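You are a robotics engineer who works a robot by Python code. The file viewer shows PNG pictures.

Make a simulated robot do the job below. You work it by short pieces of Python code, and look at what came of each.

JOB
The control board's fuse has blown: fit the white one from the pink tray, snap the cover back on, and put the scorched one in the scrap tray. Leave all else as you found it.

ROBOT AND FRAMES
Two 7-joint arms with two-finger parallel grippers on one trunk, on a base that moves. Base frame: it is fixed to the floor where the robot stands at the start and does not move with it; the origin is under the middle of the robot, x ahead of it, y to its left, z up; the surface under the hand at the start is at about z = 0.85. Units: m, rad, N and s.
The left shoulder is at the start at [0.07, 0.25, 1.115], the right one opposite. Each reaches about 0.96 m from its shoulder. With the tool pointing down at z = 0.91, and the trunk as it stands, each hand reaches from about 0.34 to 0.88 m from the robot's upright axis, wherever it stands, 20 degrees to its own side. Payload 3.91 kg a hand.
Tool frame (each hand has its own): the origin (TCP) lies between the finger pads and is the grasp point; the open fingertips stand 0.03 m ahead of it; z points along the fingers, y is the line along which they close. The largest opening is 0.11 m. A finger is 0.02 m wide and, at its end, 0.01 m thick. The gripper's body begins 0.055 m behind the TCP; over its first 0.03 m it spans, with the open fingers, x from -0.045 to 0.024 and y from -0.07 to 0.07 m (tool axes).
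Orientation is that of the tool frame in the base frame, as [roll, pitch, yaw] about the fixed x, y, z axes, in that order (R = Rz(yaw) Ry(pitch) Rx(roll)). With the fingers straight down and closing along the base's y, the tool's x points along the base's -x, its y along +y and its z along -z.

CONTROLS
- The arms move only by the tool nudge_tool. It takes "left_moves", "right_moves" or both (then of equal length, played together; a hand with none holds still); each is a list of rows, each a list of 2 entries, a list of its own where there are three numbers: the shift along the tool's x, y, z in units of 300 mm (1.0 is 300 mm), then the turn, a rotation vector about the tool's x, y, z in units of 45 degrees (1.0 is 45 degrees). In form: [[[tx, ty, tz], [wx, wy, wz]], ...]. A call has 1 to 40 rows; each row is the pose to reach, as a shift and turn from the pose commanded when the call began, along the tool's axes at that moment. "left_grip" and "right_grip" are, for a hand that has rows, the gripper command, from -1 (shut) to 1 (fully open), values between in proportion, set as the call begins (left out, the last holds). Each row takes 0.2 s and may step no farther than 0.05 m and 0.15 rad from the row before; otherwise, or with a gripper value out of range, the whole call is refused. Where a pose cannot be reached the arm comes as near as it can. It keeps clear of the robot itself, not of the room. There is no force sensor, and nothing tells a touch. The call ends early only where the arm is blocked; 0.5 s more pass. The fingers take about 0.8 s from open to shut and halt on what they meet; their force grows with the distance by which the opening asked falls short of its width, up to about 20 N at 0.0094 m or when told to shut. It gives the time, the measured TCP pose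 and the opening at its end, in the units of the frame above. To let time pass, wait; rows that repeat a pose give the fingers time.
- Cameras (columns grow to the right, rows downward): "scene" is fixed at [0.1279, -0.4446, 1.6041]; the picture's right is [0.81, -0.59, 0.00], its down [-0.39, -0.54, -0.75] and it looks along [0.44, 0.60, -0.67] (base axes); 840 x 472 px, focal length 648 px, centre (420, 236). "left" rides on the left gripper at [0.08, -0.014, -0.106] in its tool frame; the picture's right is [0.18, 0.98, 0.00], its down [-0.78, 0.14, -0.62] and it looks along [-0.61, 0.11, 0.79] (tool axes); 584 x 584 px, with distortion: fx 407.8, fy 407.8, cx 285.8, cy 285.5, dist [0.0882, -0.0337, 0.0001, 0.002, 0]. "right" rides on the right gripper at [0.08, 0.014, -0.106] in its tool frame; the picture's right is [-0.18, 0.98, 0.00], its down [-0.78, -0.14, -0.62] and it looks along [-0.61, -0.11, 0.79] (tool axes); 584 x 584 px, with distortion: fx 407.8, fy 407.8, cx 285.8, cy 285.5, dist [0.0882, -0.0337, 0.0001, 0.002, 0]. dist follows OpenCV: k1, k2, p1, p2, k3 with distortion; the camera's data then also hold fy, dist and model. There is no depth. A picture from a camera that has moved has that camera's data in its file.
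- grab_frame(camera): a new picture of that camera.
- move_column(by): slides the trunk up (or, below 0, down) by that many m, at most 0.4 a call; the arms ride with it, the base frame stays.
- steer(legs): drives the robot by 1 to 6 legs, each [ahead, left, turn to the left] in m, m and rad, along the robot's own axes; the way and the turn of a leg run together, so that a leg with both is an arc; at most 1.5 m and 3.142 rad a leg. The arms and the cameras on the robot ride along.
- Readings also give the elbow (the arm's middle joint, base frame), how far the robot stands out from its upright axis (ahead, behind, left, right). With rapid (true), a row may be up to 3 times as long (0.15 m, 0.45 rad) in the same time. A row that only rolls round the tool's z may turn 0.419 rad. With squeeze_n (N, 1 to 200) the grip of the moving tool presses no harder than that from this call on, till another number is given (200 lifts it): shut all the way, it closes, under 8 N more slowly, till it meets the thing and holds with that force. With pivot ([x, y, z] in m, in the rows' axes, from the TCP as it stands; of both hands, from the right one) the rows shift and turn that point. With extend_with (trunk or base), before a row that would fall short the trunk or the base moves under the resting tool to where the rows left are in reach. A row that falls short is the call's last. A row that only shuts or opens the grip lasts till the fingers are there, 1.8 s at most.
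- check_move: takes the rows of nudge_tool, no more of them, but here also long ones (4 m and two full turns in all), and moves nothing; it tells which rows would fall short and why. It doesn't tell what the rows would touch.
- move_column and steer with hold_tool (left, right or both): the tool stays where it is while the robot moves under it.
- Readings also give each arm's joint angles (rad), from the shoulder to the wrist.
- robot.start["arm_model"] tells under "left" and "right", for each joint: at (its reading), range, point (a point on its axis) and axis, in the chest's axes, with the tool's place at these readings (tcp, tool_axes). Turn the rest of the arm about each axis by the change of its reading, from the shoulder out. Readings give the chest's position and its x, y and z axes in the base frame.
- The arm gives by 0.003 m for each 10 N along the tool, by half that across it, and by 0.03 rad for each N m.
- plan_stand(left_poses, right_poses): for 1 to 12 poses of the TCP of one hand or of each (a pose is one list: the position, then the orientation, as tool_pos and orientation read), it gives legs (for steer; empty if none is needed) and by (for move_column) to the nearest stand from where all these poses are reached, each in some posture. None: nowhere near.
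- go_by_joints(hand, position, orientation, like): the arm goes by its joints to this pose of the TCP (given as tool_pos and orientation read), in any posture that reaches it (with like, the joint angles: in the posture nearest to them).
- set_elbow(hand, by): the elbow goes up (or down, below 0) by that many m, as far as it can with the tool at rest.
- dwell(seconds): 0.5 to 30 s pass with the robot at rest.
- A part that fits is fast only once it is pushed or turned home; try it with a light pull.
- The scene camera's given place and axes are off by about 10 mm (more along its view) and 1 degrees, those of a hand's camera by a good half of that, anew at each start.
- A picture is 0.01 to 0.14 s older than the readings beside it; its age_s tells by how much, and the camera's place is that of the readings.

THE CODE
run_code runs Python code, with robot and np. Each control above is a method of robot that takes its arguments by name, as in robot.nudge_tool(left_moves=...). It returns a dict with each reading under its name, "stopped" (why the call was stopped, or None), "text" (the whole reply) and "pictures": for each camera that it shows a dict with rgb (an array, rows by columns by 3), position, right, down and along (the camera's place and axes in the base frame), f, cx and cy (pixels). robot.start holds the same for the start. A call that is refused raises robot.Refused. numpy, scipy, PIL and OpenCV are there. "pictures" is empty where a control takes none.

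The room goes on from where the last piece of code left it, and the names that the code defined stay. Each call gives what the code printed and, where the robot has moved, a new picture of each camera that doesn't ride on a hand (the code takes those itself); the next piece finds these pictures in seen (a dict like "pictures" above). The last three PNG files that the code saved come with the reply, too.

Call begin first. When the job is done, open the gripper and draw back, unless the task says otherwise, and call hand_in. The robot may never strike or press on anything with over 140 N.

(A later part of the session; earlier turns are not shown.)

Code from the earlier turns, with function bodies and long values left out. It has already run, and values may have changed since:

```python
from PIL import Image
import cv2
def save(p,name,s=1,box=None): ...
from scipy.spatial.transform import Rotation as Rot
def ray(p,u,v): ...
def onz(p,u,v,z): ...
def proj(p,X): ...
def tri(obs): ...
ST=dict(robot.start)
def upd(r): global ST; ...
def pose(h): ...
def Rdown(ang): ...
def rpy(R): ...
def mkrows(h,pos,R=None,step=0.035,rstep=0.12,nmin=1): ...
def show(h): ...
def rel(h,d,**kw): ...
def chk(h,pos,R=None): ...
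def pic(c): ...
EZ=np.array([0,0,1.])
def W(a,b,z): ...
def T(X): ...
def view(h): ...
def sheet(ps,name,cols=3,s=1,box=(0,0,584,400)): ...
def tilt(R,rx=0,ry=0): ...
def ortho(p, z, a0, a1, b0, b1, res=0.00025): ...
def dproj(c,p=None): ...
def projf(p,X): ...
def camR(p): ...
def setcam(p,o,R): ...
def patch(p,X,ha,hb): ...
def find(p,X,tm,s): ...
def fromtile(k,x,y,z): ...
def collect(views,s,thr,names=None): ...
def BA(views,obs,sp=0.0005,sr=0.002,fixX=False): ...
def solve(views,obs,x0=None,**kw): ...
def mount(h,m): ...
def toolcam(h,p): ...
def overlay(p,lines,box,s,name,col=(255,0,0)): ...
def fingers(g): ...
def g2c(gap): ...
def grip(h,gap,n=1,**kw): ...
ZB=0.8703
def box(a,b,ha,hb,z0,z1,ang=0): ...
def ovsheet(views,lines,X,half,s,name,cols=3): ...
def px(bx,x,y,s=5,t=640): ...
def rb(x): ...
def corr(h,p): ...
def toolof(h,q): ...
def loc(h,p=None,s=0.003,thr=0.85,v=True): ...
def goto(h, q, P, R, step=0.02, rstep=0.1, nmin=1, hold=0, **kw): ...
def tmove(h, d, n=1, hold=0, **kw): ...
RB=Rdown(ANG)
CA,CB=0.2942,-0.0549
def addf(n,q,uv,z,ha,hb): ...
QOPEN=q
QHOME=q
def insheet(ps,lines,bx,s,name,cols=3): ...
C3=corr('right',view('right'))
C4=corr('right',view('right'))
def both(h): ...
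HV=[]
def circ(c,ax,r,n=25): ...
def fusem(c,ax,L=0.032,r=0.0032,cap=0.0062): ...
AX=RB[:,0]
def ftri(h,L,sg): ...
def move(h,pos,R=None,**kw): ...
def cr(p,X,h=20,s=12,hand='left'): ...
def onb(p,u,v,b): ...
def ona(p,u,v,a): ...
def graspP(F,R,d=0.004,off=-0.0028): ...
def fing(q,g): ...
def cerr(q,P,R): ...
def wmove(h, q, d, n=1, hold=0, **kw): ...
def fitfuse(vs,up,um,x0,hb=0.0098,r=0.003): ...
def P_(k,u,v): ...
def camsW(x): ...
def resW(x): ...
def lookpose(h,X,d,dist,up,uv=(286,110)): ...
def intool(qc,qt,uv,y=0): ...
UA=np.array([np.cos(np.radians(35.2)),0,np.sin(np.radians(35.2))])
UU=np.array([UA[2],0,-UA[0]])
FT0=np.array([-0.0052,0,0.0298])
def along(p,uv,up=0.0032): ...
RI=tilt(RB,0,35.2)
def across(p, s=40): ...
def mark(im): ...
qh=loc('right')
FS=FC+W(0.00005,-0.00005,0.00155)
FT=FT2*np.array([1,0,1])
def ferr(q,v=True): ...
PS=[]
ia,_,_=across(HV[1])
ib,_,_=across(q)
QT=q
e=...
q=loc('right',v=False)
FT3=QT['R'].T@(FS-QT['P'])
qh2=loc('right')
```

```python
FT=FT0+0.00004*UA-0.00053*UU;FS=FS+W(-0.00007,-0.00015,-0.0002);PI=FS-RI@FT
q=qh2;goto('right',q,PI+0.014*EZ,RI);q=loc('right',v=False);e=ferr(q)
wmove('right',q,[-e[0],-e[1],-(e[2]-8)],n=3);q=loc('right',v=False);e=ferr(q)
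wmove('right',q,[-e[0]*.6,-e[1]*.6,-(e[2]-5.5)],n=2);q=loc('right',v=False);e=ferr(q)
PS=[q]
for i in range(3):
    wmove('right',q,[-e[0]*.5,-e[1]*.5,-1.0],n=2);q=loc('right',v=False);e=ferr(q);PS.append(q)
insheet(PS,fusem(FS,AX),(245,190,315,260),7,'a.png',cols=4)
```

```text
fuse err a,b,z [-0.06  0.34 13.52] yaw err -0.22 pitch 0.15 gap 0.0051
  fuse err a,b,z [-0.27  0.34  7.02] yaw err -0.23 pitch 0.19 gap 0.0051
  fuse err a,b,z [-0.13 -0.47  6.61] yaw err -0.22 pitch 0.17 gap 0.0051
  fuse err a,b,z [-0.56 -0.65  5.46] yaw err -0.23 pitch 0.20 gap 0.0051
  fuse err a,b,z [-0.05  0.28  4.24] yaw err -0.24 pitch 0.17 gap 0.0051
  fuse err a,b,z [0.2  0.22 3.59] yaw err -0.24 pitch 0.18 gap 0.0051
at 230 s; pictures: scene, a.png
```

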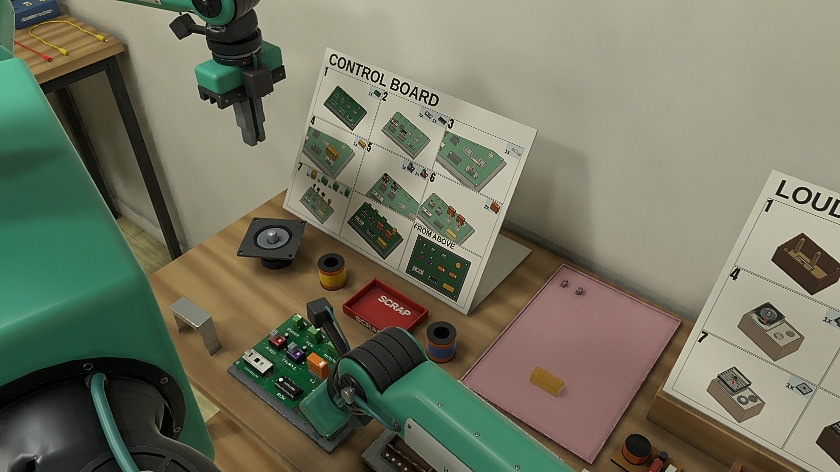

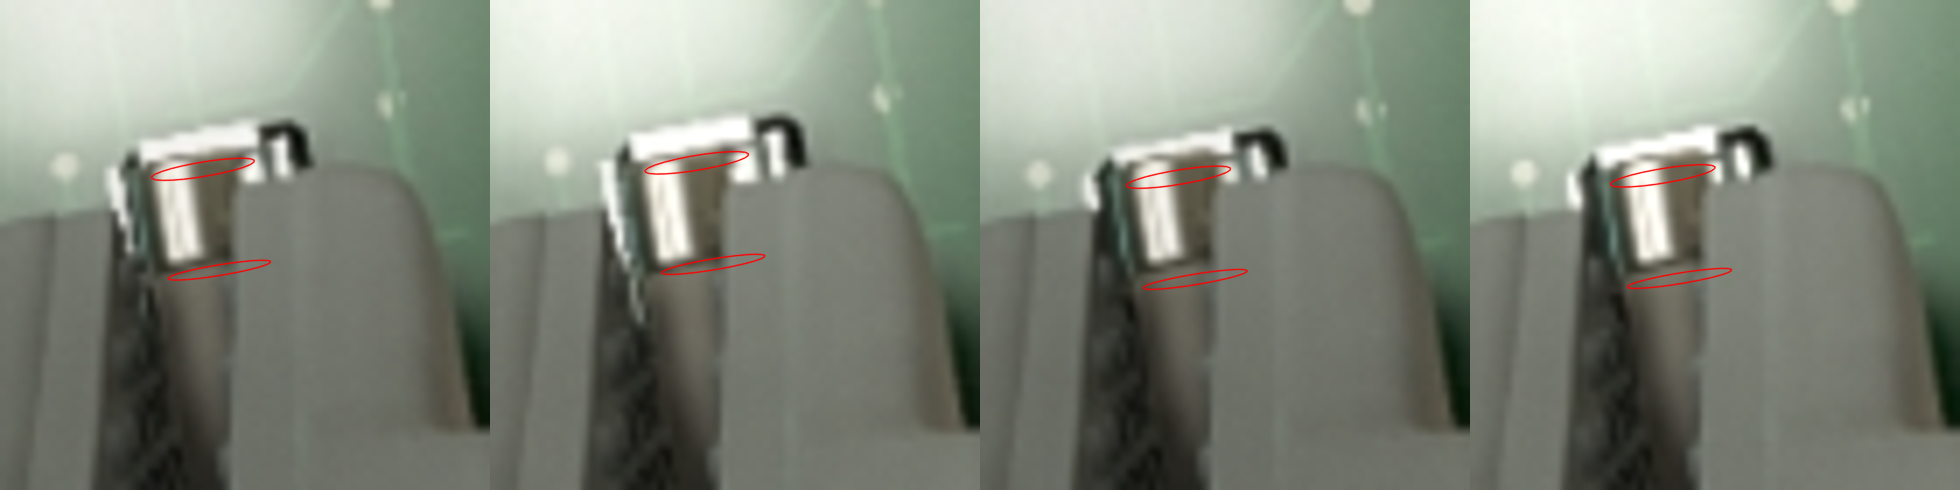

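```python
cz=e[2];PS=[]
for i in range(9):
    k=0.5 if e[2]>1.2 else 0
    wmove('right',q,[-e[0]*k,-e[1]*k,-1.0],n=2);cz-=1;q=loc('right',v=False);print('cmd %.1f'%cz,end='');e=ferr(q);PS.append(q)
insheet(PS[1:],fusem(FS,AX),(245,190,315,260),7,'a.png',cols=4)
```

```text
cmd 2.6  fuse err a,b,z [ 0.01 -0.93  2.19] yaw err -0.25 pitch 0.20 gap 0.0051
cmd 1.6  fuse err a,b,z [-0.08 -0.19  1.51] yaw err -0.22 pitch 0.20 gap 0.0051
cmd 0.6  fuse err a,b,z [0.05 0.6  0.34] yaw err -0.23 pitch 0.16 gap 0.0051
cmd -0.4  fuse err a,b,z [ 0.45  0.49 -0.26] yaw err -0.22 pitch 0.19 gap 0.0051
cmd -1.4  fuse err a,b,z [ 0.13  0.31 -1.02] yaw err -0.23 pitch 0.26 gap 0.0051
cmd -2.4  fuse err a,b,z [ 0.01  0.17 -0.68] yaw err -0.19 pitch 0.34 gap 0.0051
cmd -3.4  fuse err a,b,z [ 0.    0.15 -0.61] yaw err -0.17 pitch 0.46 gap 0.0051
cmd -4.4  fuse err a,b,z [-0.01  0.17 -0.63] yaw err -0.21 pitch 0.48 gap 0.0051
cmd -5.4  fuse err a,b,z [ 0.    0.15 -0.63] yaw err -0.17 pitch 0.47 gap 0.0051
at 235 s; pictures: scene, a.png
```

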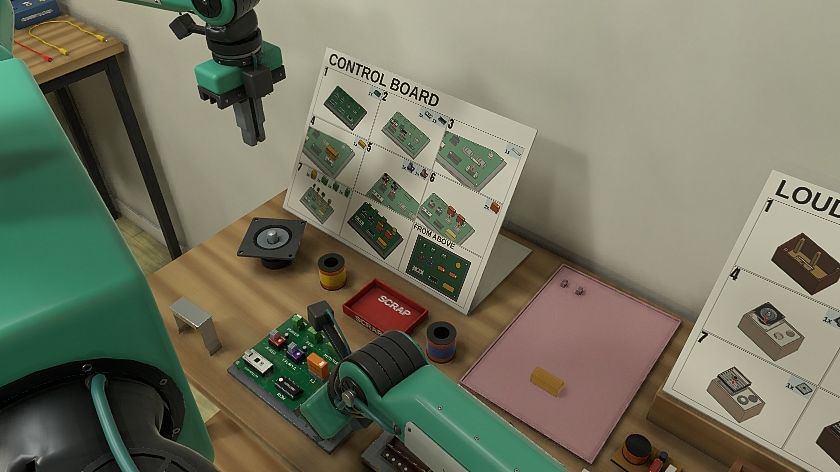

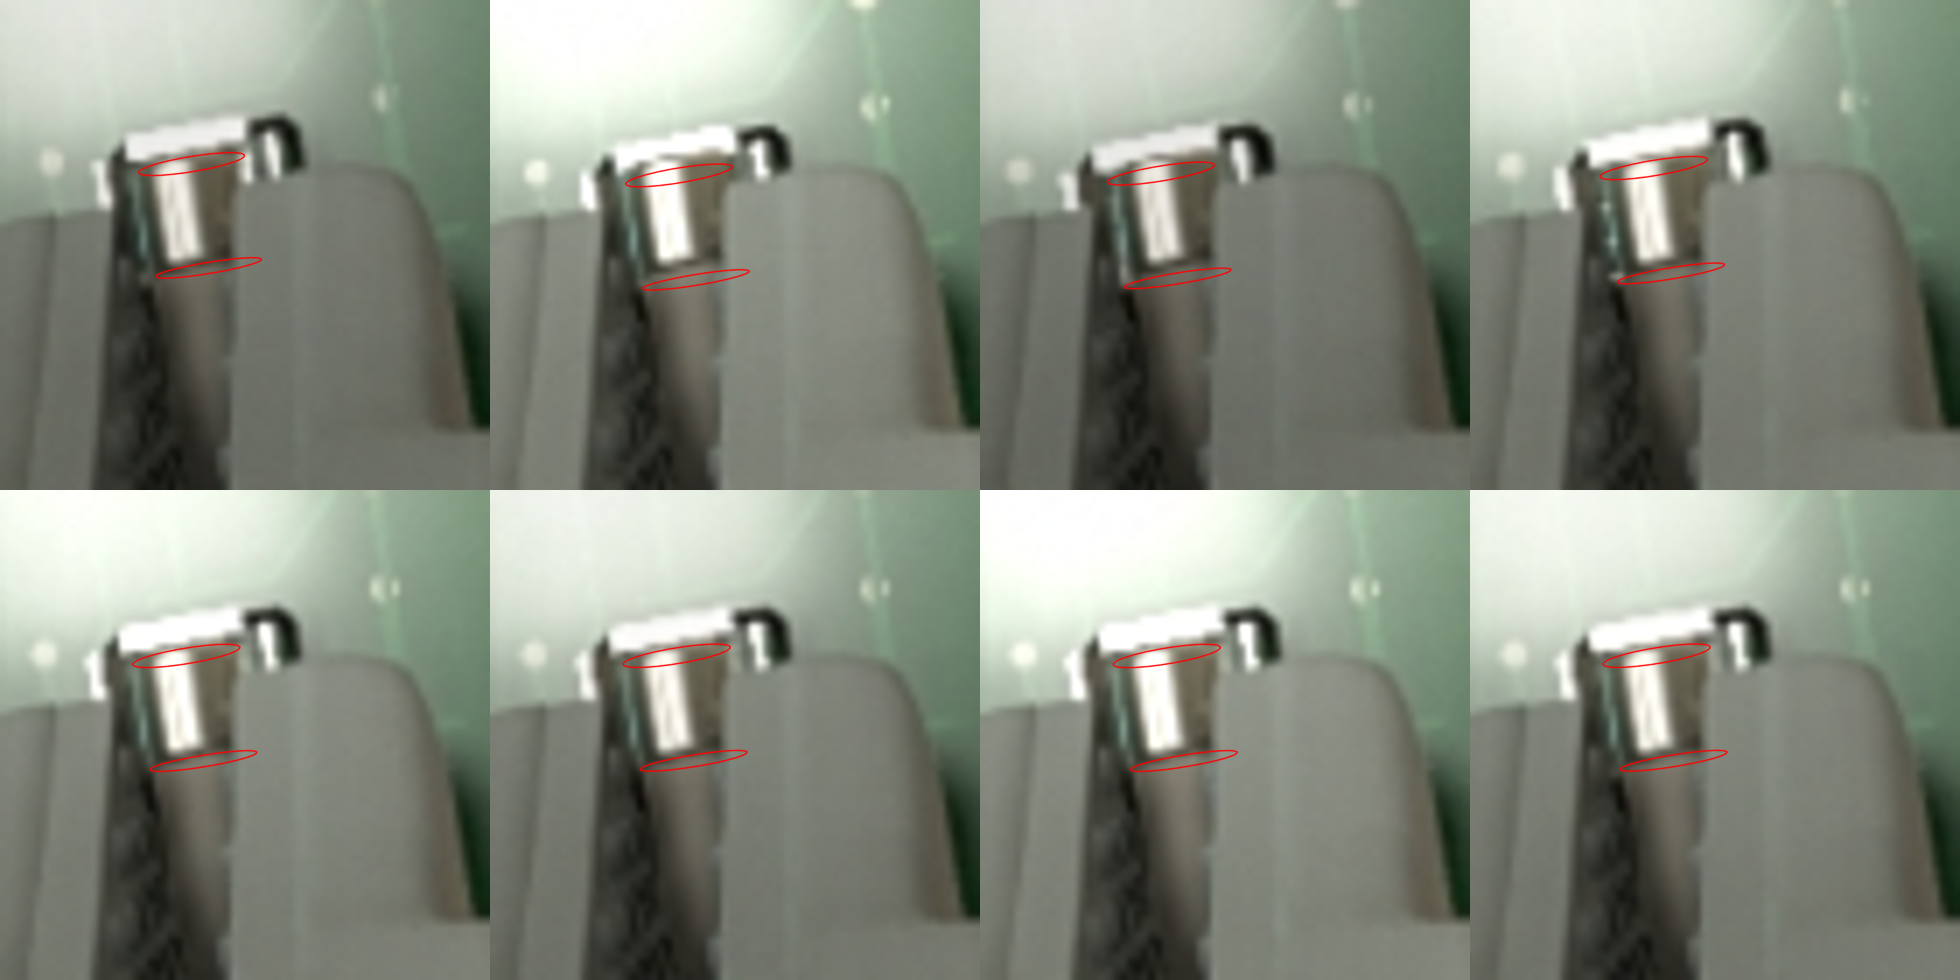

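```python
for dz in (2,1.5,1.0,0.8):
    wmove('right',q,[0,0,dz],n=2);cz+=dz;q=loc('right',v=False);print('cmd %.1f'%cz,end='');e=ferr(q)
wmove('right',q,[0,0,-2.0],n=2);cz-=2;q=loc('right',v=False);print('cmd %.1f'%cz,end='');e=ferr(q)
wmove('right',q,[0,0,1.0],n=2);cz+=1;q=loc('right',v=False);print('cmd %.1f'%cz,end='');e=ferr(q)
grip('right',0.02);q=loc('right',v=False);e=ferr(q)
wmove('right',q,[0,0,35],n=3);Q4=loc('right')
grip('right',0.06)
HX=[]
for (a,b,z,R) in [(0.294,-0.062,0.95,RB),(0.28,-0.052,0.94,Rdown(105.3)),(0.30,-0.055,0.95,RB),(0.30,-0.055,0.945,Rdown(-74.7))]:
    move('right',W(a,b,z),R,quiet=True);HX.append(loc('right'))
rows=[]
for a,b in[(HV[3],HX[1]),(HV[1],Q4),(HV[5],HX[3])]:
    rows.append(np.hstack([mark(across(a)[0]),mark(across(b)[0])]))
Image.fromarray(np.vstack(rows)).save('a.png')
```

```text
cmd -3.4  fuse err a,b,z [ 0.    0.15 -0.63] yaw err -0.18 pitch 0.46 gap 0.0051
cmd -1.9  fuse err a,b,z [ 0.01  0.16 -0.59] yaw err -0.20 pitch 0.28 gap 0.0051
cmd -0.9  fuse err a,b,z [ 0.01  0.16 -0.6 ] yaw err -0.21 pitch 0.17 gap 0.0051
cmd -0.1  fuse err a,b,z [-0.01  0.18 -0.61] yaw err -0.22 pitch 0.08 gap 0.0051
cmd -2.1  fuse err a,b,z [ 0.01  0.17 -0.59] yaw err -0.20 pitch 0.23 gap 0.0051
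cmd -1.1  fuse err a,b,z [-0.01  0.18 -0.61] yaw err -0.24 pitch 0.22 gap 0.0051
gap 0.0203 None
  fuse err a,b,z [ 0.4   0.22 -1.16] yaw err -0.25 pitch 0.11 gap 0.0203
right tool(a,b,z) [295.31 -66.92 943.51] yang 15.10 ztilt(a,b) mrad [  8.5 577.7] n 18 med 0.09 max 0.31 corr [-1.1 -1.7  0.5  1.5 -0.5  0.5] gap 0.0203
gap 0.0603 None
right tool(a,b,z) [293.44 -62.31 951.63] yang 15.04 ztilt(a,b) mrad [ 2.6 -5.5] n 16 med 0.09 max 0.18 corr [-0.2  0.9 -0.   0.4  1.7 -0.5] gap 0.0603
right tool(a,b,z) [280.08 -52.22 939.51] yang 105.46 ztilt(a,b) mrad [-4.   4.1] n 12 med 0.07 max 0.56 corr [ 0.3 -0.6 -0.7  0.8  0.7  0. ] gap 0.0603
right tool(a,b,z) [300.91 -55.73 951.17] yang 15.57 ztilt(a,b) mrad [-3.8 -3.8] n 16 med 0.09 max 0.17 corr [-0.1  0.4 -0.4  0.4  1.1  1.6] gap 0.0603
right tool(a,b,z) [300.03 -56.88 943.98] yang -75.05 ztilt(a,b) mrad [-1.4  1.1] n 8 med 0.17 max 0.90 corr [ 0.6 -0.4  0.2 -1.1  0.5 -0.5] gap 0.0603
at 252 s; pictures: scene, a.png
```

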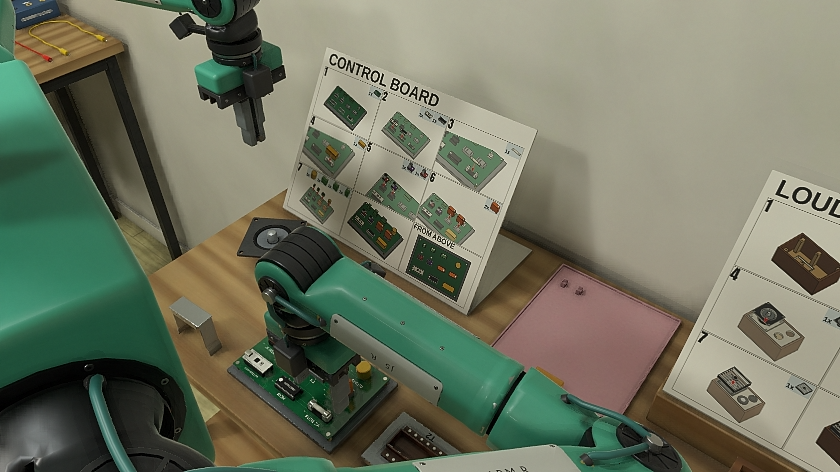

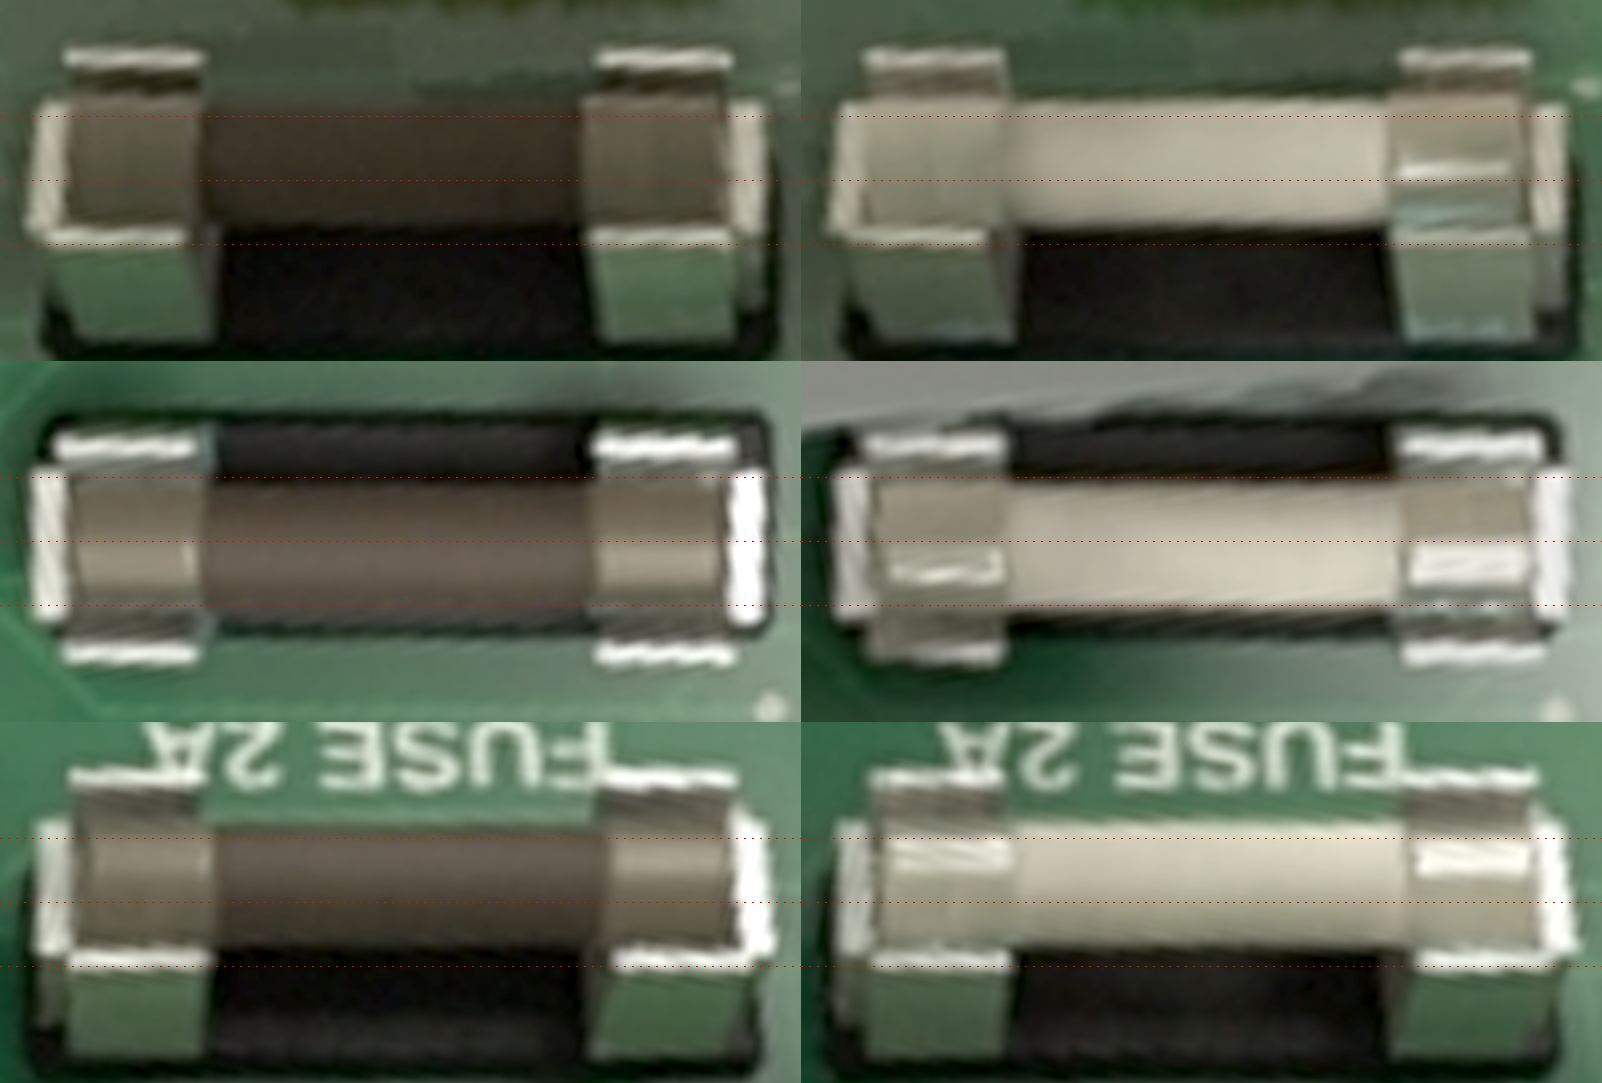

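```python
move('right',W(0.30,-0.06,0.99),RB,grip=g2c(0.03))
move('right',W(0.53,-0.261,0.99),RB)
move('right',W(0.5295,-0.261,0.912),RB)
q=both('right')
CC=W(CA,CB,ZB);CT=QHOME['R'].T@(CC-QHOME['P']);RCT=QHOME['R'].T@RB;print(CT*1000)
def coverlines(c,R):
    cs=[(-1,-1),(1,-1),(1,1),(-1,1),(-1,-1)]
    pt=lambda i,j,t: c+R@np.array([j*.0213,i*.0083,-t*.0171])
    return [[pt(i,j,t) for i,j in cs] for t in(0,1)]+[[pt(i,j,0),pt(i,j,1)] for i,j in cs[:4]]
c0=W(0.5292,-0.261,0.8513)
i1=overlay(q,[],(210,140,330,290),7,None);i2=overlay(q,coverlines(c0,RB),(210,140,330,290),7,None);Image.fromarray(np.hstack([i1,i2])).save('a.png')
```

```text
right pos [0.3034 0.0246 0.9889] yang 15.77 z [ 0.0015  0.0004 -1.    ] gap 0.0299 j [1.337, 0.211, -1.681, 2.255, -1.852, 1.593, 0.206] stopped None
right pos [ 0.5819 -0.1055  0.9902] yang 15.19 z [ 0.0024  0.0048 -1.    ] gap 0.0299 j [1.429, 0.546, -1.606, 1.719, -1.71, 1.475, -0.653] stopped None
right pos [ 0.5808 -0.1049  0.9116] yang 15.02 z [-0.0006 -0.0002 -1.    ] gap 0.0299 j [1.33, 0.518, -1.676, 1.649, -1.805, 1.367, -0.667] stopped None
cam [ 528.3 -261.2  911. ] read [ 529.4 -260.9  911.6] tilt [-0.5 -3. ] gap 0.0299
[-0.0225  0.0793 35.3984]
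at 259 s; pictures: scene, a.png
```

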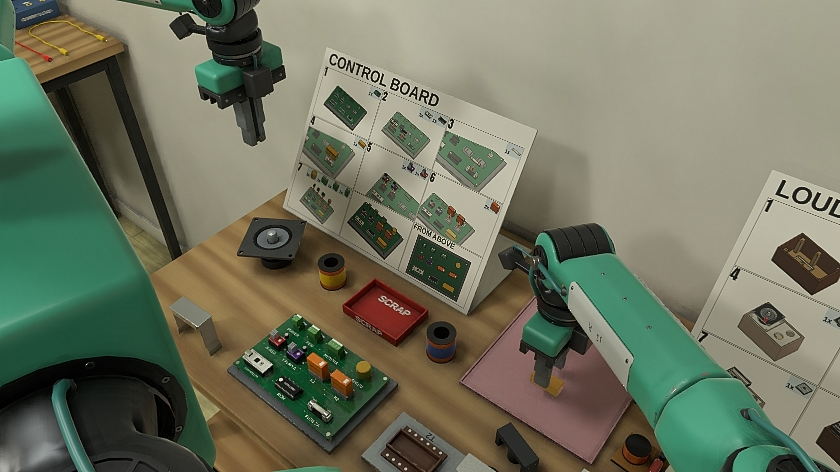

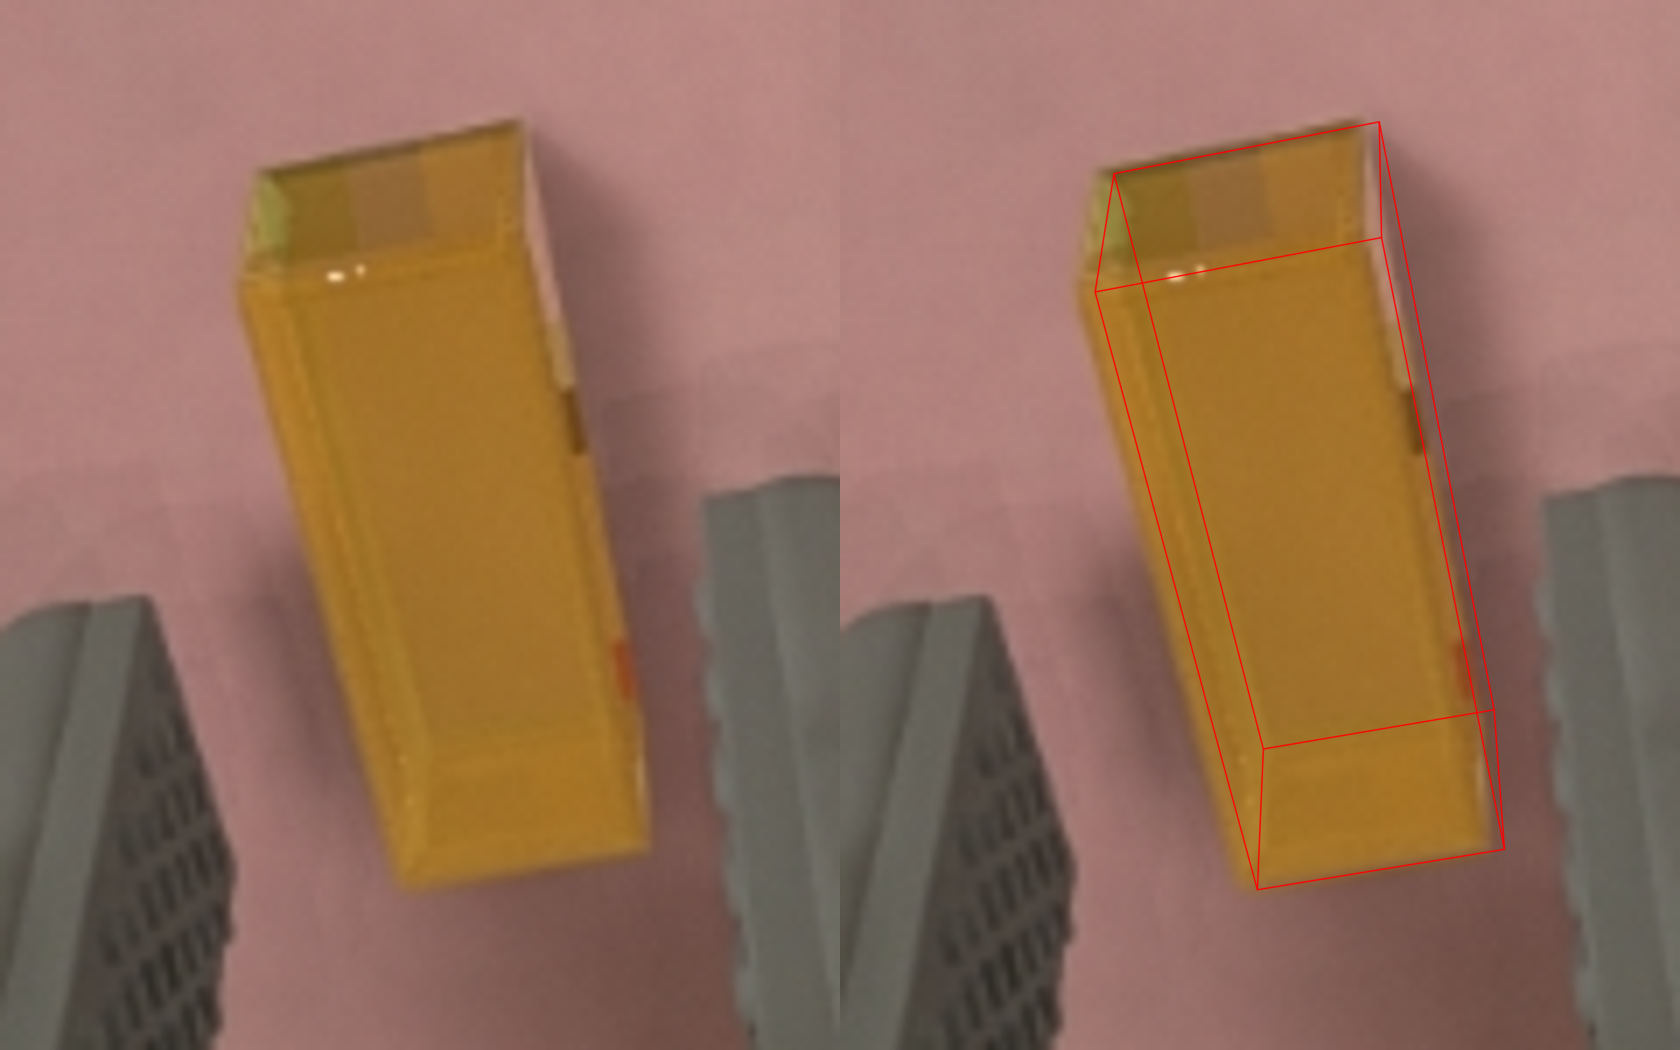

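```python
goto('right',q,W(0.5283,-0.2609,0.8868),RB,nmin=4);q=both('right');qa=q
grip('right',0.0,squeeze_n=19);q=both('right')
tmove('right',[0,0,-0.03],n=3);qb=both('right')
ims=[overlay(toolcam('right',p),coverlines(CT,RCT),(220,170,330,320),5.5,None) for p in(qa,C3,qb)]
Image.fromarray(np.hstack(ims)).save('a.png')
```

```text
cam [ 528.9 -261.4  888.4] read [ 529.8 -261.3  889.5] tilt [ 2.  -1.9] gap 0.0299
gap 0.0162 None
cam [ 529.1 -261.   888.7] read [ 530.3 -261.3  889.6] tilt [-1.8 -4. ] gap 0.0162
cam [ 529.2 -260.8  919.1] read [ 529.8 -259.5  918. ] tilt [ 0.8 -1.4] gap 0.0162
at 261 s; pictures: scene, a.png
```

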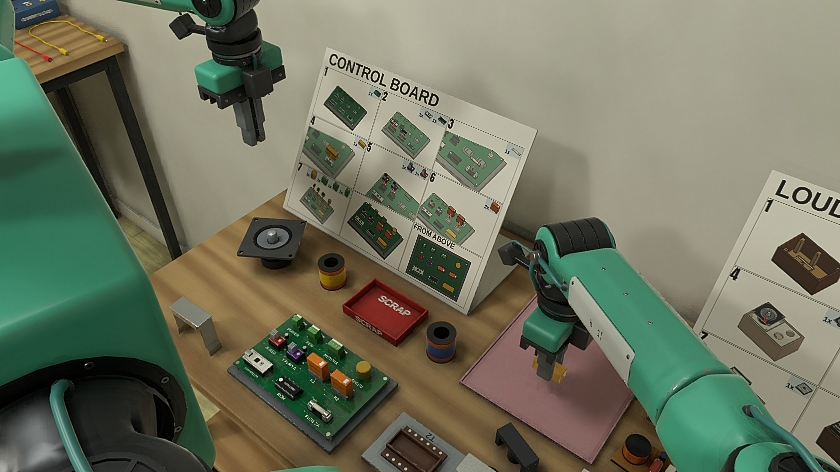

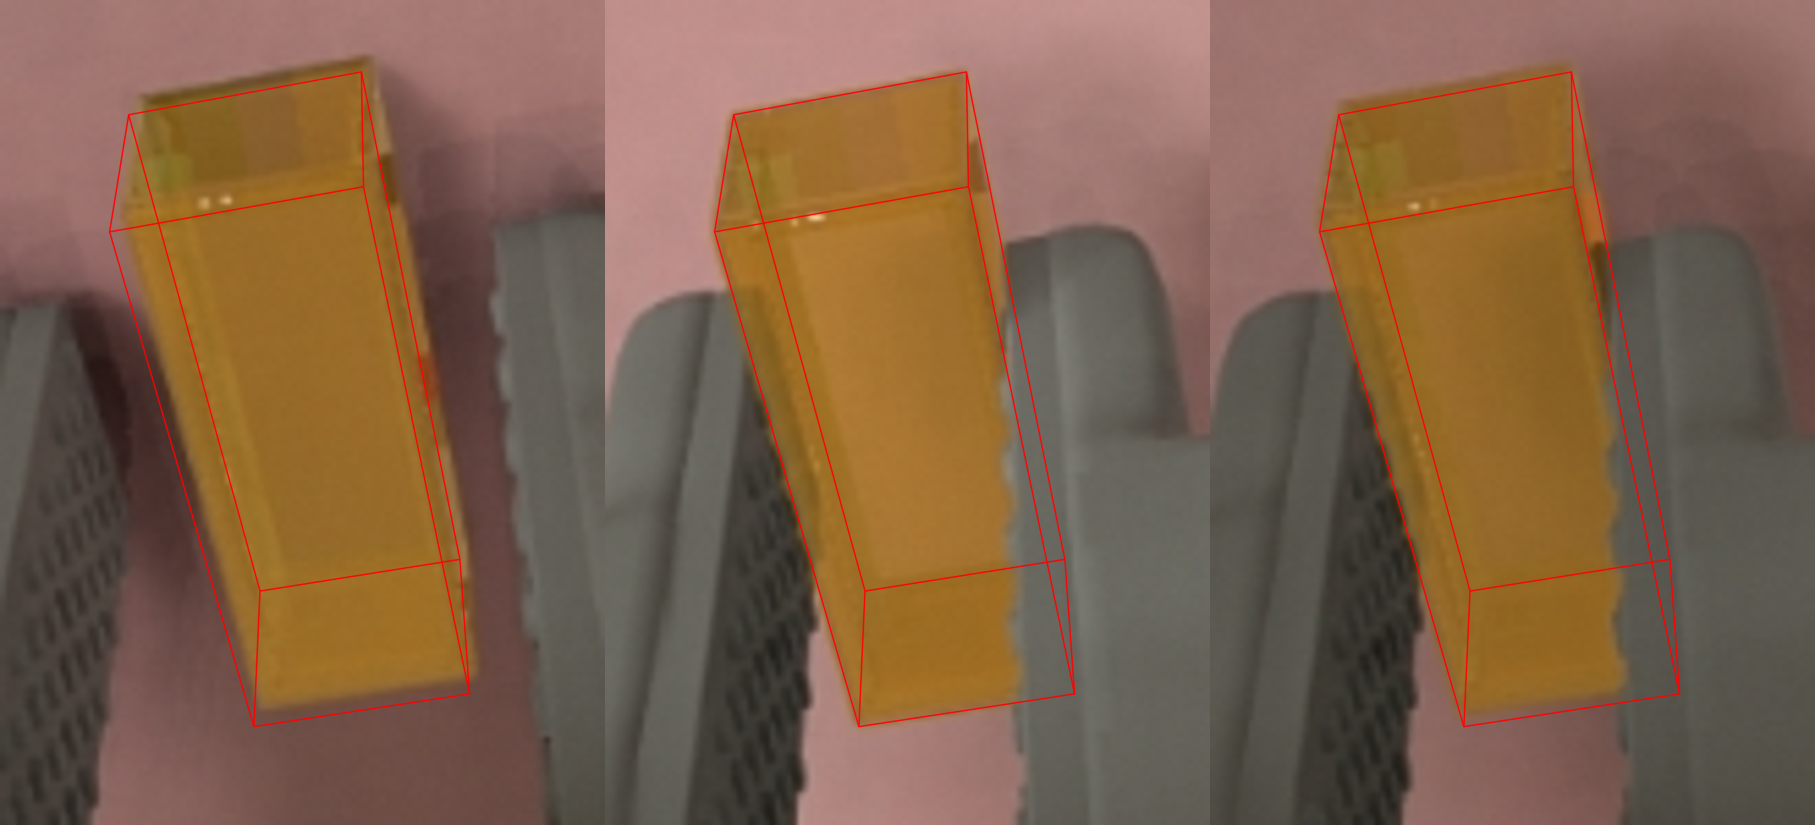

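```python
def edgepos(p,A,B,n=15,w=5):
    # signed offset (px, downward) of the strongest colour step across the projected line A-B
    q=toolcam('right',p);g=p['rgb'].astype(np.float32);g=g[...,2]/(g.sum(2)+1)
    out=[]
    for t in np.linspace(0,1,n):
        uv=projf(q,A+(B-A)*t)[0];vs_=np.arange(-w,w+.01,.1)
        pr=cv2.remap(g,np.full((1,len(vs_)),uv[0],np.float32),(uv[1]+vs_).reshape(1,-1).astype(np.float32),cv2.INTER_CUBIC)[0]
        m=(pr[:8].mean()+pr[-8:].mean())/2;i=np.argmin(np.abs(pr-m));out.append(vs_[i])
    return np.median(out),np.std(out)
pt=lambda i,j,t: CT+RCT@np.array([j*.0213,i*.0083,-t*.0171])
E1=(pt(-.8,1,0),pt(.8,1,0));E2=(pt(-.8,-1,1),pt(.2,-1,1))
m=[]
for p in(C3,C4,qb):
    m.append([edgepos(p,*E1),edgepos(p,*E2)]);print(np.round(m[-1],2).ravel())
dv=np.array([m[2][k][0]-(m[0][k][0]+m[1][k][0])/2 for k in(0,1)])
qq=toolcam('right',qb)
def dline(E,d):
    a,b=projf(qq,np.array(E));c=projf(qq,(E[0]+E[1])/2+d)[0];return c[1]-(a[1]+(c[0]-a[0])*(b[1]-a[1])/(b[0]-a[0]))
Jm=np.array([[dline(E,np.array(d)*1e-3)-dline(E,np.zeros(3)) for d in([1,0,0],[0,0,1])] for E in(E1,E2)]);print(dv,Jm,np.linalg.solve(Jm,dv))
sol=np.linalg.lstsq(np.vstack([Jm/0.15,[[0,1/0.6]]]),np.r_[dv/0.15,2.2/0.6],rcond=None)[0];print(sol)
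CT2=CT+np.array([sol[0],0,sol[1]])/1000
move('right',W(0.53,-0.26,0.99),RB)
move('right',W(0.30,-0.06,0.99),RB)
q=loc('right')
RH=RB@RCT.T;PH=CC-RH@CT2
def cverr(q):
    e=T(q['P']+q['R']@CT2-CC)*1000;print('  cover err',np.round(e,2),'rot mrad',np.round(T(Rot.from_matrix(q['R']@RH.T).as_rotvec())*1000,1),'gap',ST['right_finger_gap']);return e
goto('right',q,PH+0.028*EZ,RH);q=loc('right');e=cverr(q)
overlay(q,coverlines(CC,RB),(210,140,340,320),5,'a.png');
```

```text
[-0.1   0.1  -0.3   0.07]
[-0.1   0.09 -0.2   0.08]
[-1.7   0.11 -2.    0.13]
[-1.6  -1.75] [[-2.5371 -1.1053]
 [-1.8812 -1.5394]] [0.2895 0.783 ]
[0.162  1.0061]
right pos [ 0.5804 -0.1041  0.9902] yang 15.08 z [ 0.0014 -0.0038 -1.    ] gap 0.0162 j [1.426, 0.539, -1.609, 1.716, -1.714, 1.478, -0.649] stopped None
right pos [0.3037 0.0242 0.9925] yang 15.48 z [ 0.0029  0.0029 -1.    ] gap 0.0162 j [1.351, 0.209, -1.686, 2.257, -1.847, 1.581, 0.216] stopped None
right tool(a,b,z) [298.43 -59.09 990.72] yang 15.57 ztilt(a,b) mrad [4.5 3.8] n 16 med 0.09 max 0.16 corr [-0.2  1.3 -0.9  0.1  0.5 -0.5] gap 0.0162
right tool(a,b,z) [296.03 -57.95 935.49] yang 15.04 ztilt(a,b) mrad [-0.2  3.2] n 15 med 0.08 max 0.31 corr [-0.8 -0.3 -0.8  1.1  0.7 -1.2] gap 0.0162
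  cover err [ 1.9  -2.8  28.79] rot mrad [ 5.2  2.3 -5.5] gap 0.0162
at 266 s; pictures: scene, a.png
```

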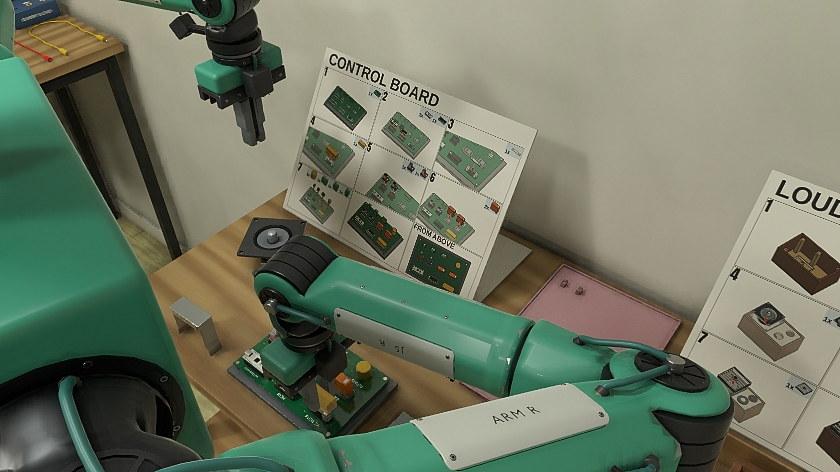

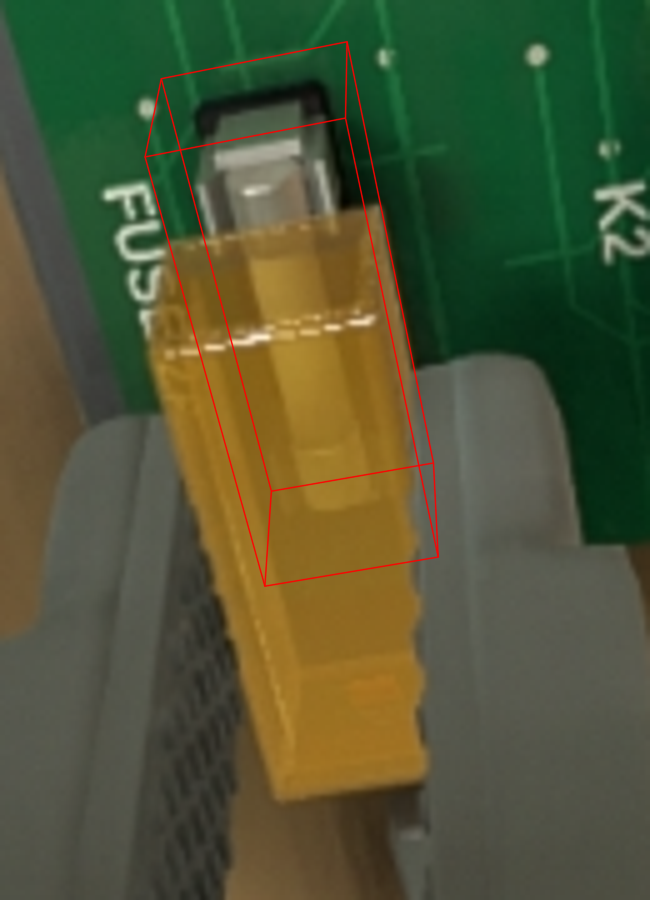

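```python
goto('right',q,PH+0.021*EZ,RH,nmin=2);q=loc('right',v=False);e=cverr(q)
wmove('right',q,[-e[0]*.8,-e[1]*.8,-(e[2]-17)],n=2);q=loc('right',v=False);e=cverr(q)
PS=[]
for i in range(10):
    ok=abs(e[0])<0.9 and abs(e[1])<0.8
    wmove('right',q,[-e[0]*.55,-e[1]*.55,-2.0 if ok else 0],n=2);q=loc('right',v=False);e=cverr(q);PS.append(q)
    if e[2]<5.5: break
insheet(PS[-4:],coverlines(CC,RB),(215,150,335,320),4,'a.png',cols=4)
```

```text
cover err [ 0.41  0.28 21.13] rot mrad [-3.8 -2.5  3.5] gap 0.0162
  cover err [-1.07  0.29 16.26] rot mrad [-3.3 -2.9  3.2] gap 0.0162
  cover err [-0.66  0.12 16.75] rot mrad [-3.3 -2.5  3.2] gap 0.0162
  cover err [-0.06 -0.41 14.47] rot mrad [-2.9 -3.6  3.3] gap 0.0162
  cover err [-0.26  0.24 12.51] rot mrad [-2.7 -2.6  3.2] gap 0.0162
  cover err [-0.56 -0.21 10.31] rot mrad [-2.4 -3.   3.1] gap 0.0162
  cover err [ 0.28 -0.21  7.67] rot mrad [-2.6 -3.1  3.2] gap 0.0162
  cover err [ 0.2  -0.02  5.97] rot mrad [-2.  -2.8  3.2] gap 0.0162
  cover err [ 0.38 -0.52  3.82] rot mrad [-3.1 -2.7  3. ] gap 0.0162
at 272 s; pictures: scene, a.png
```

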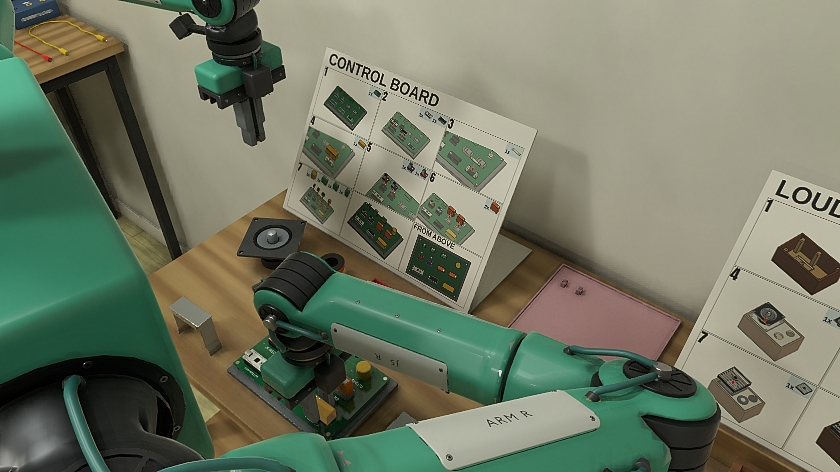

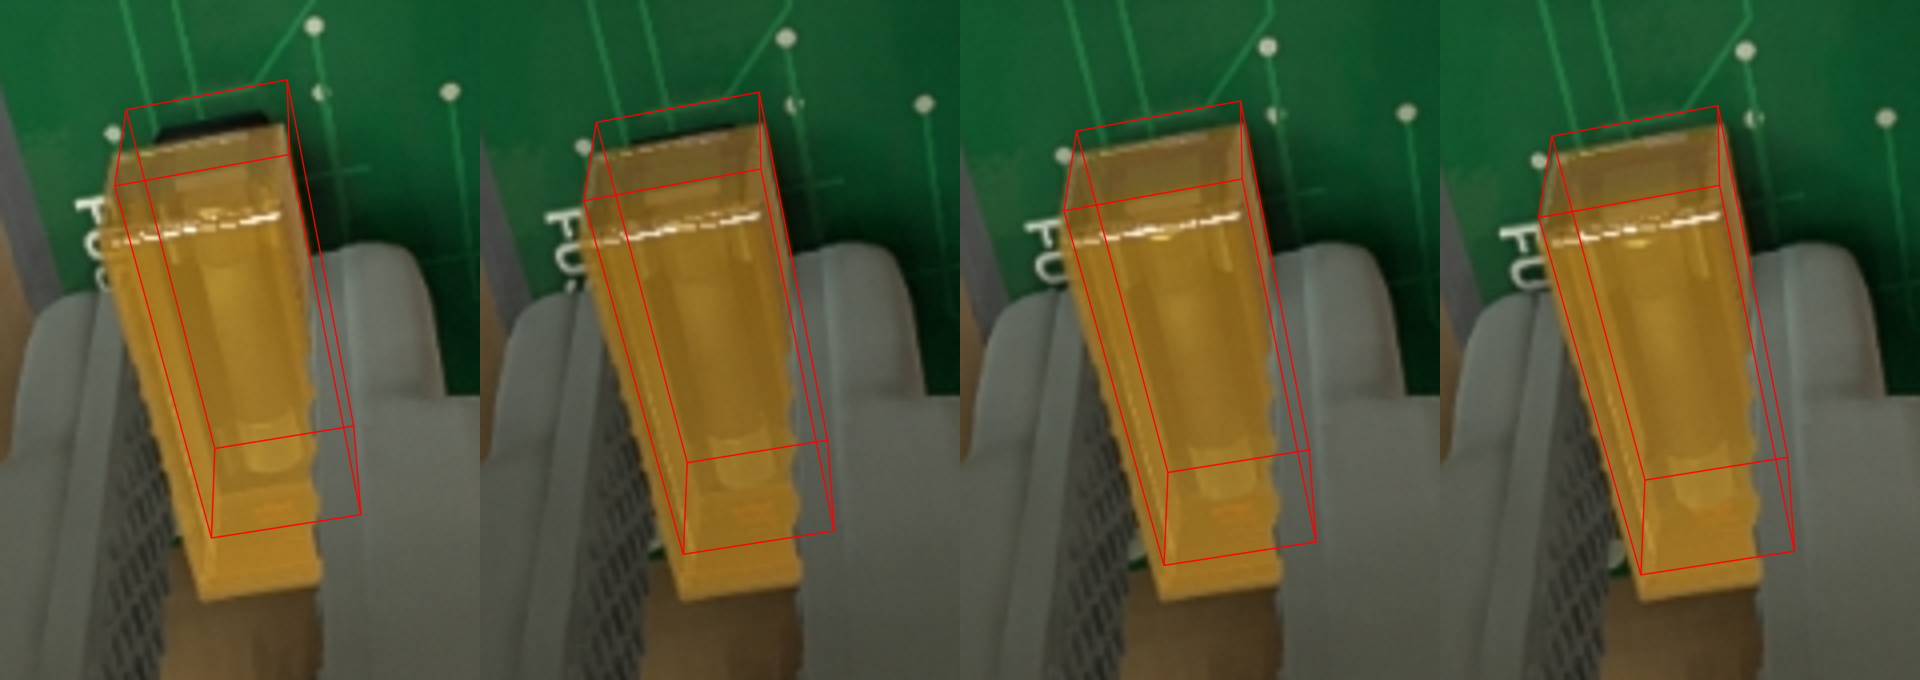

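```python
cz=e[2];PS=[]
for i in range(9):
    k=0.5 if e[2]>1.2 else 0
    wmove('right',q,[-e[0]*k,-e[1]*k,-1.0],n=2);cz-=1;q=loc('right',v=False);print('cmd %.1f'%cz,end='');e=cverr(q);PS.append(q)
insheet([PS[2],PS[4],PS[-1],QHOME],coverlines(CC,RB),(215,150,335,320),4,'a.png',cols=4)
```

```text
cmd 2.8  cover err [0.03 0.36 4.21] rot mrad [-2.9 -3.6  3.5] gap 0.0162
cmd 1.8  cover err [-0.33 -0.18  2.5 ] rot mrad [-2.8 -3.6  3.6] gap 0.0162
cmd 0.8  cover err [-0.03  0.41  1.14] rot mrad [-3.6 -3.   3.1] gap 0.0162
cmd -0.2  cover err [0.21 0.16 0.73] rot mrad [-4.3 -2.8  3.4] gap 0.0162
cmd -1.2  cover err [-0.06 -0.29 -0.2 ] rot mrad [-3.9  2.4  4.1] gap 0.0162
cmd -2.2  cover err [-0.02 -0.3  -0.23] rot mrad [-4.   2.2  4.3] gap 0.0162
cmd -3.2  cover err [-0.01 -0.31 -0.23] rot mrad [-4.2  2.   4.3] gap 0.0162
cmd -4.2  cover err [-0.   -0.31 -0.27] rot mrad [-4.7  0.4  3.8] gap 0.0162
cmd -5.2  cover err [ 0.02 -0.32 -0.29] rot mrad [-5.4 -0.6  4.1] gap 0.0162
at 278 s; pictures: scene, a.png
```

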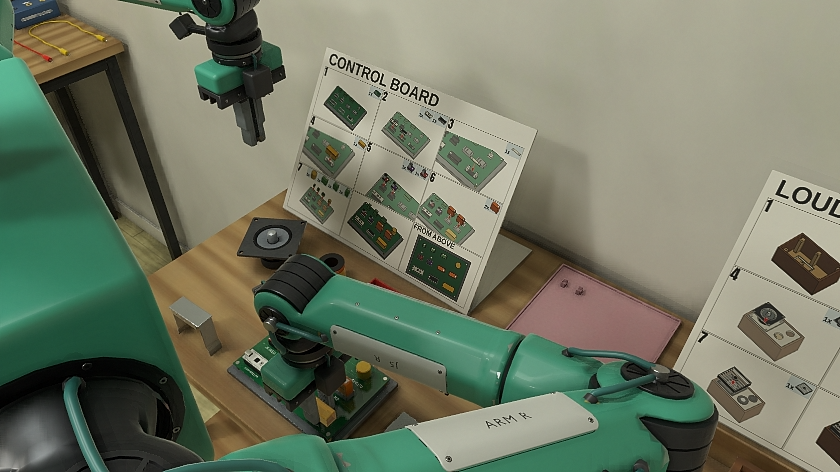

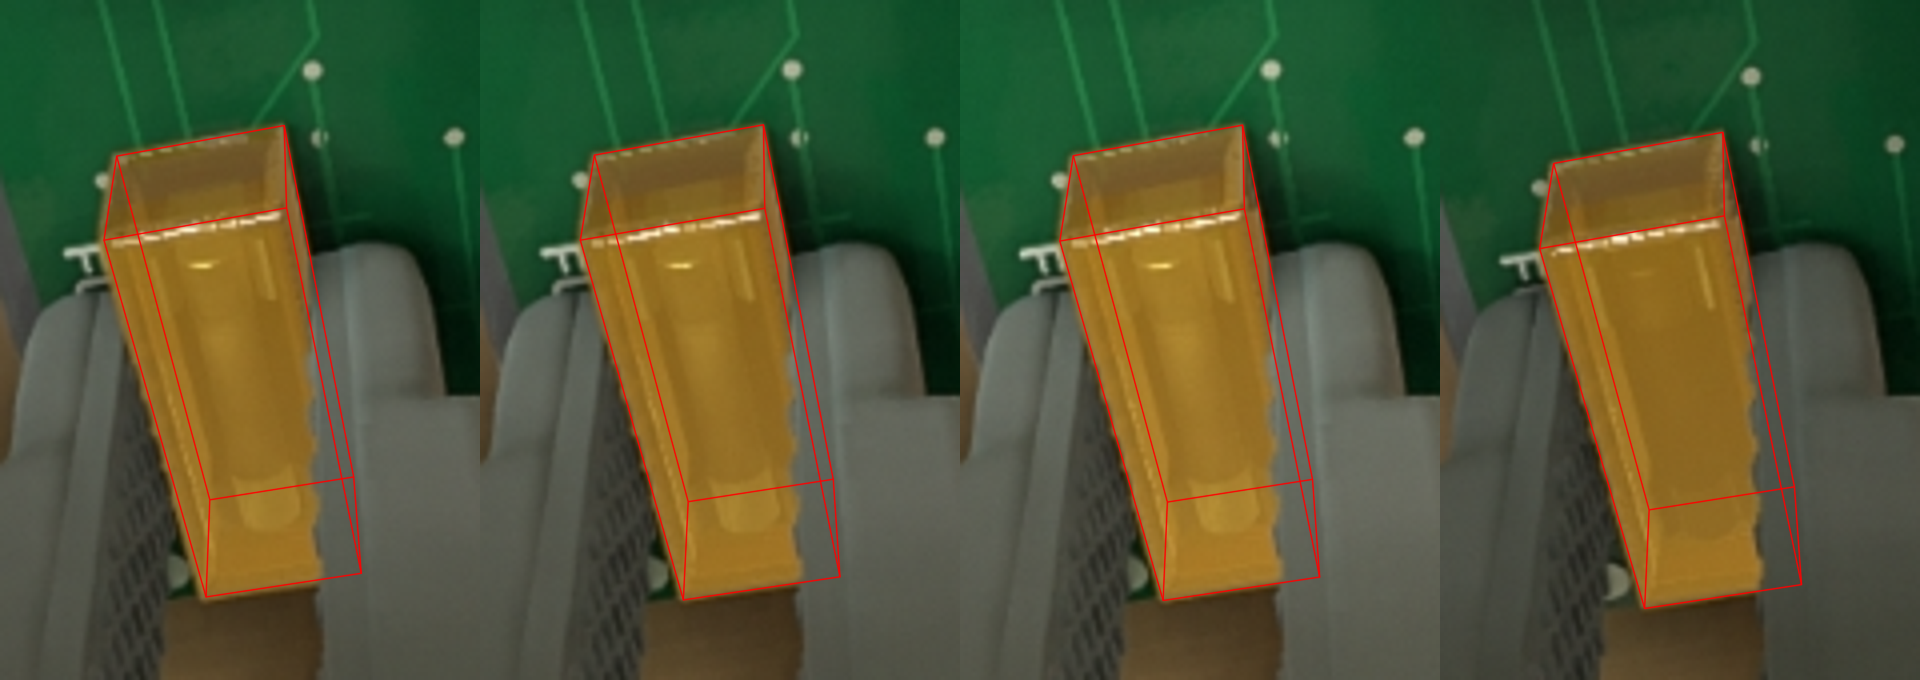

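```python
for dz in (2.5,1.5,0.9,0.7):
    wmove('right',q,[0,0,dz],n=2);cz+=dz;q=loc('right',v=False);print('cmd %.1f'%cz,end='');e=cverr(q)
held=e[2]<0.1;print('held',held)
if held:
    for dz in (-4,2.3):
        wmove('right',q,[0,0,dz],n=3);cz+=dz;q=loc('right',v=False);print('cmd %.1f'%cz,end='');e=cverr(q)
    grip('right',0.028);q=loc('right',v=False);e=cverr(q);QE=q
    wmove('right',q,[0,0,40],n=3);q=loc('right')
    insheet([QOPEN,QE],coverlines(CC,RB),(215,150,335,320),5,'a.png',cols=2)
```

```text
cmd -2.7  cover err [ 0.05 -0.35 -0.3 ] rot mrad [-5.2 -2.6  4.4] gap 0.0162
cmd -1.2  cover err [ 0.05 -0.35 -0.3 ] rot mrad [-5.  -2.9  4. ] gap 0.0162
cmd -0.3  cover err [ 0.05 -0.35 -0.29] rot mrad [-4.8 -2.6  3.8] gap 0.0162
cmd 0.4  cover err [ 0.05 -0.35 -0.3 ] rot mrad [-4.8 -2.8  3.7] gap 0.0162
held True
cmd -3.6  cover err [ 0.05 -0.33 -0.33] rot mrad [-3.8 -2.9  4.3] gap 0.0162
cmd -1.3  cover err [ 0.06 -0.34 -0.3 ] rot mrad [-3.8 -2.1  4.2] gap 0.0162
gap 0.0283 None
  cover err [ 0.7  -0.17 -1.04] rot mrad [-3.9 -1.   4.4] gap 0.0283
right tool(a,b,z) [295.15 -54.78 946.75] yang 15.62 ztilt(a,b) mrad [ 3.8 -4.9] n 16 med 0.09 max 0.62 corr [ 1.1 -0.1  1.   0.6  0.  -0.4] gap 0.0283
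at 283 s; pictures: scene, a.png
```

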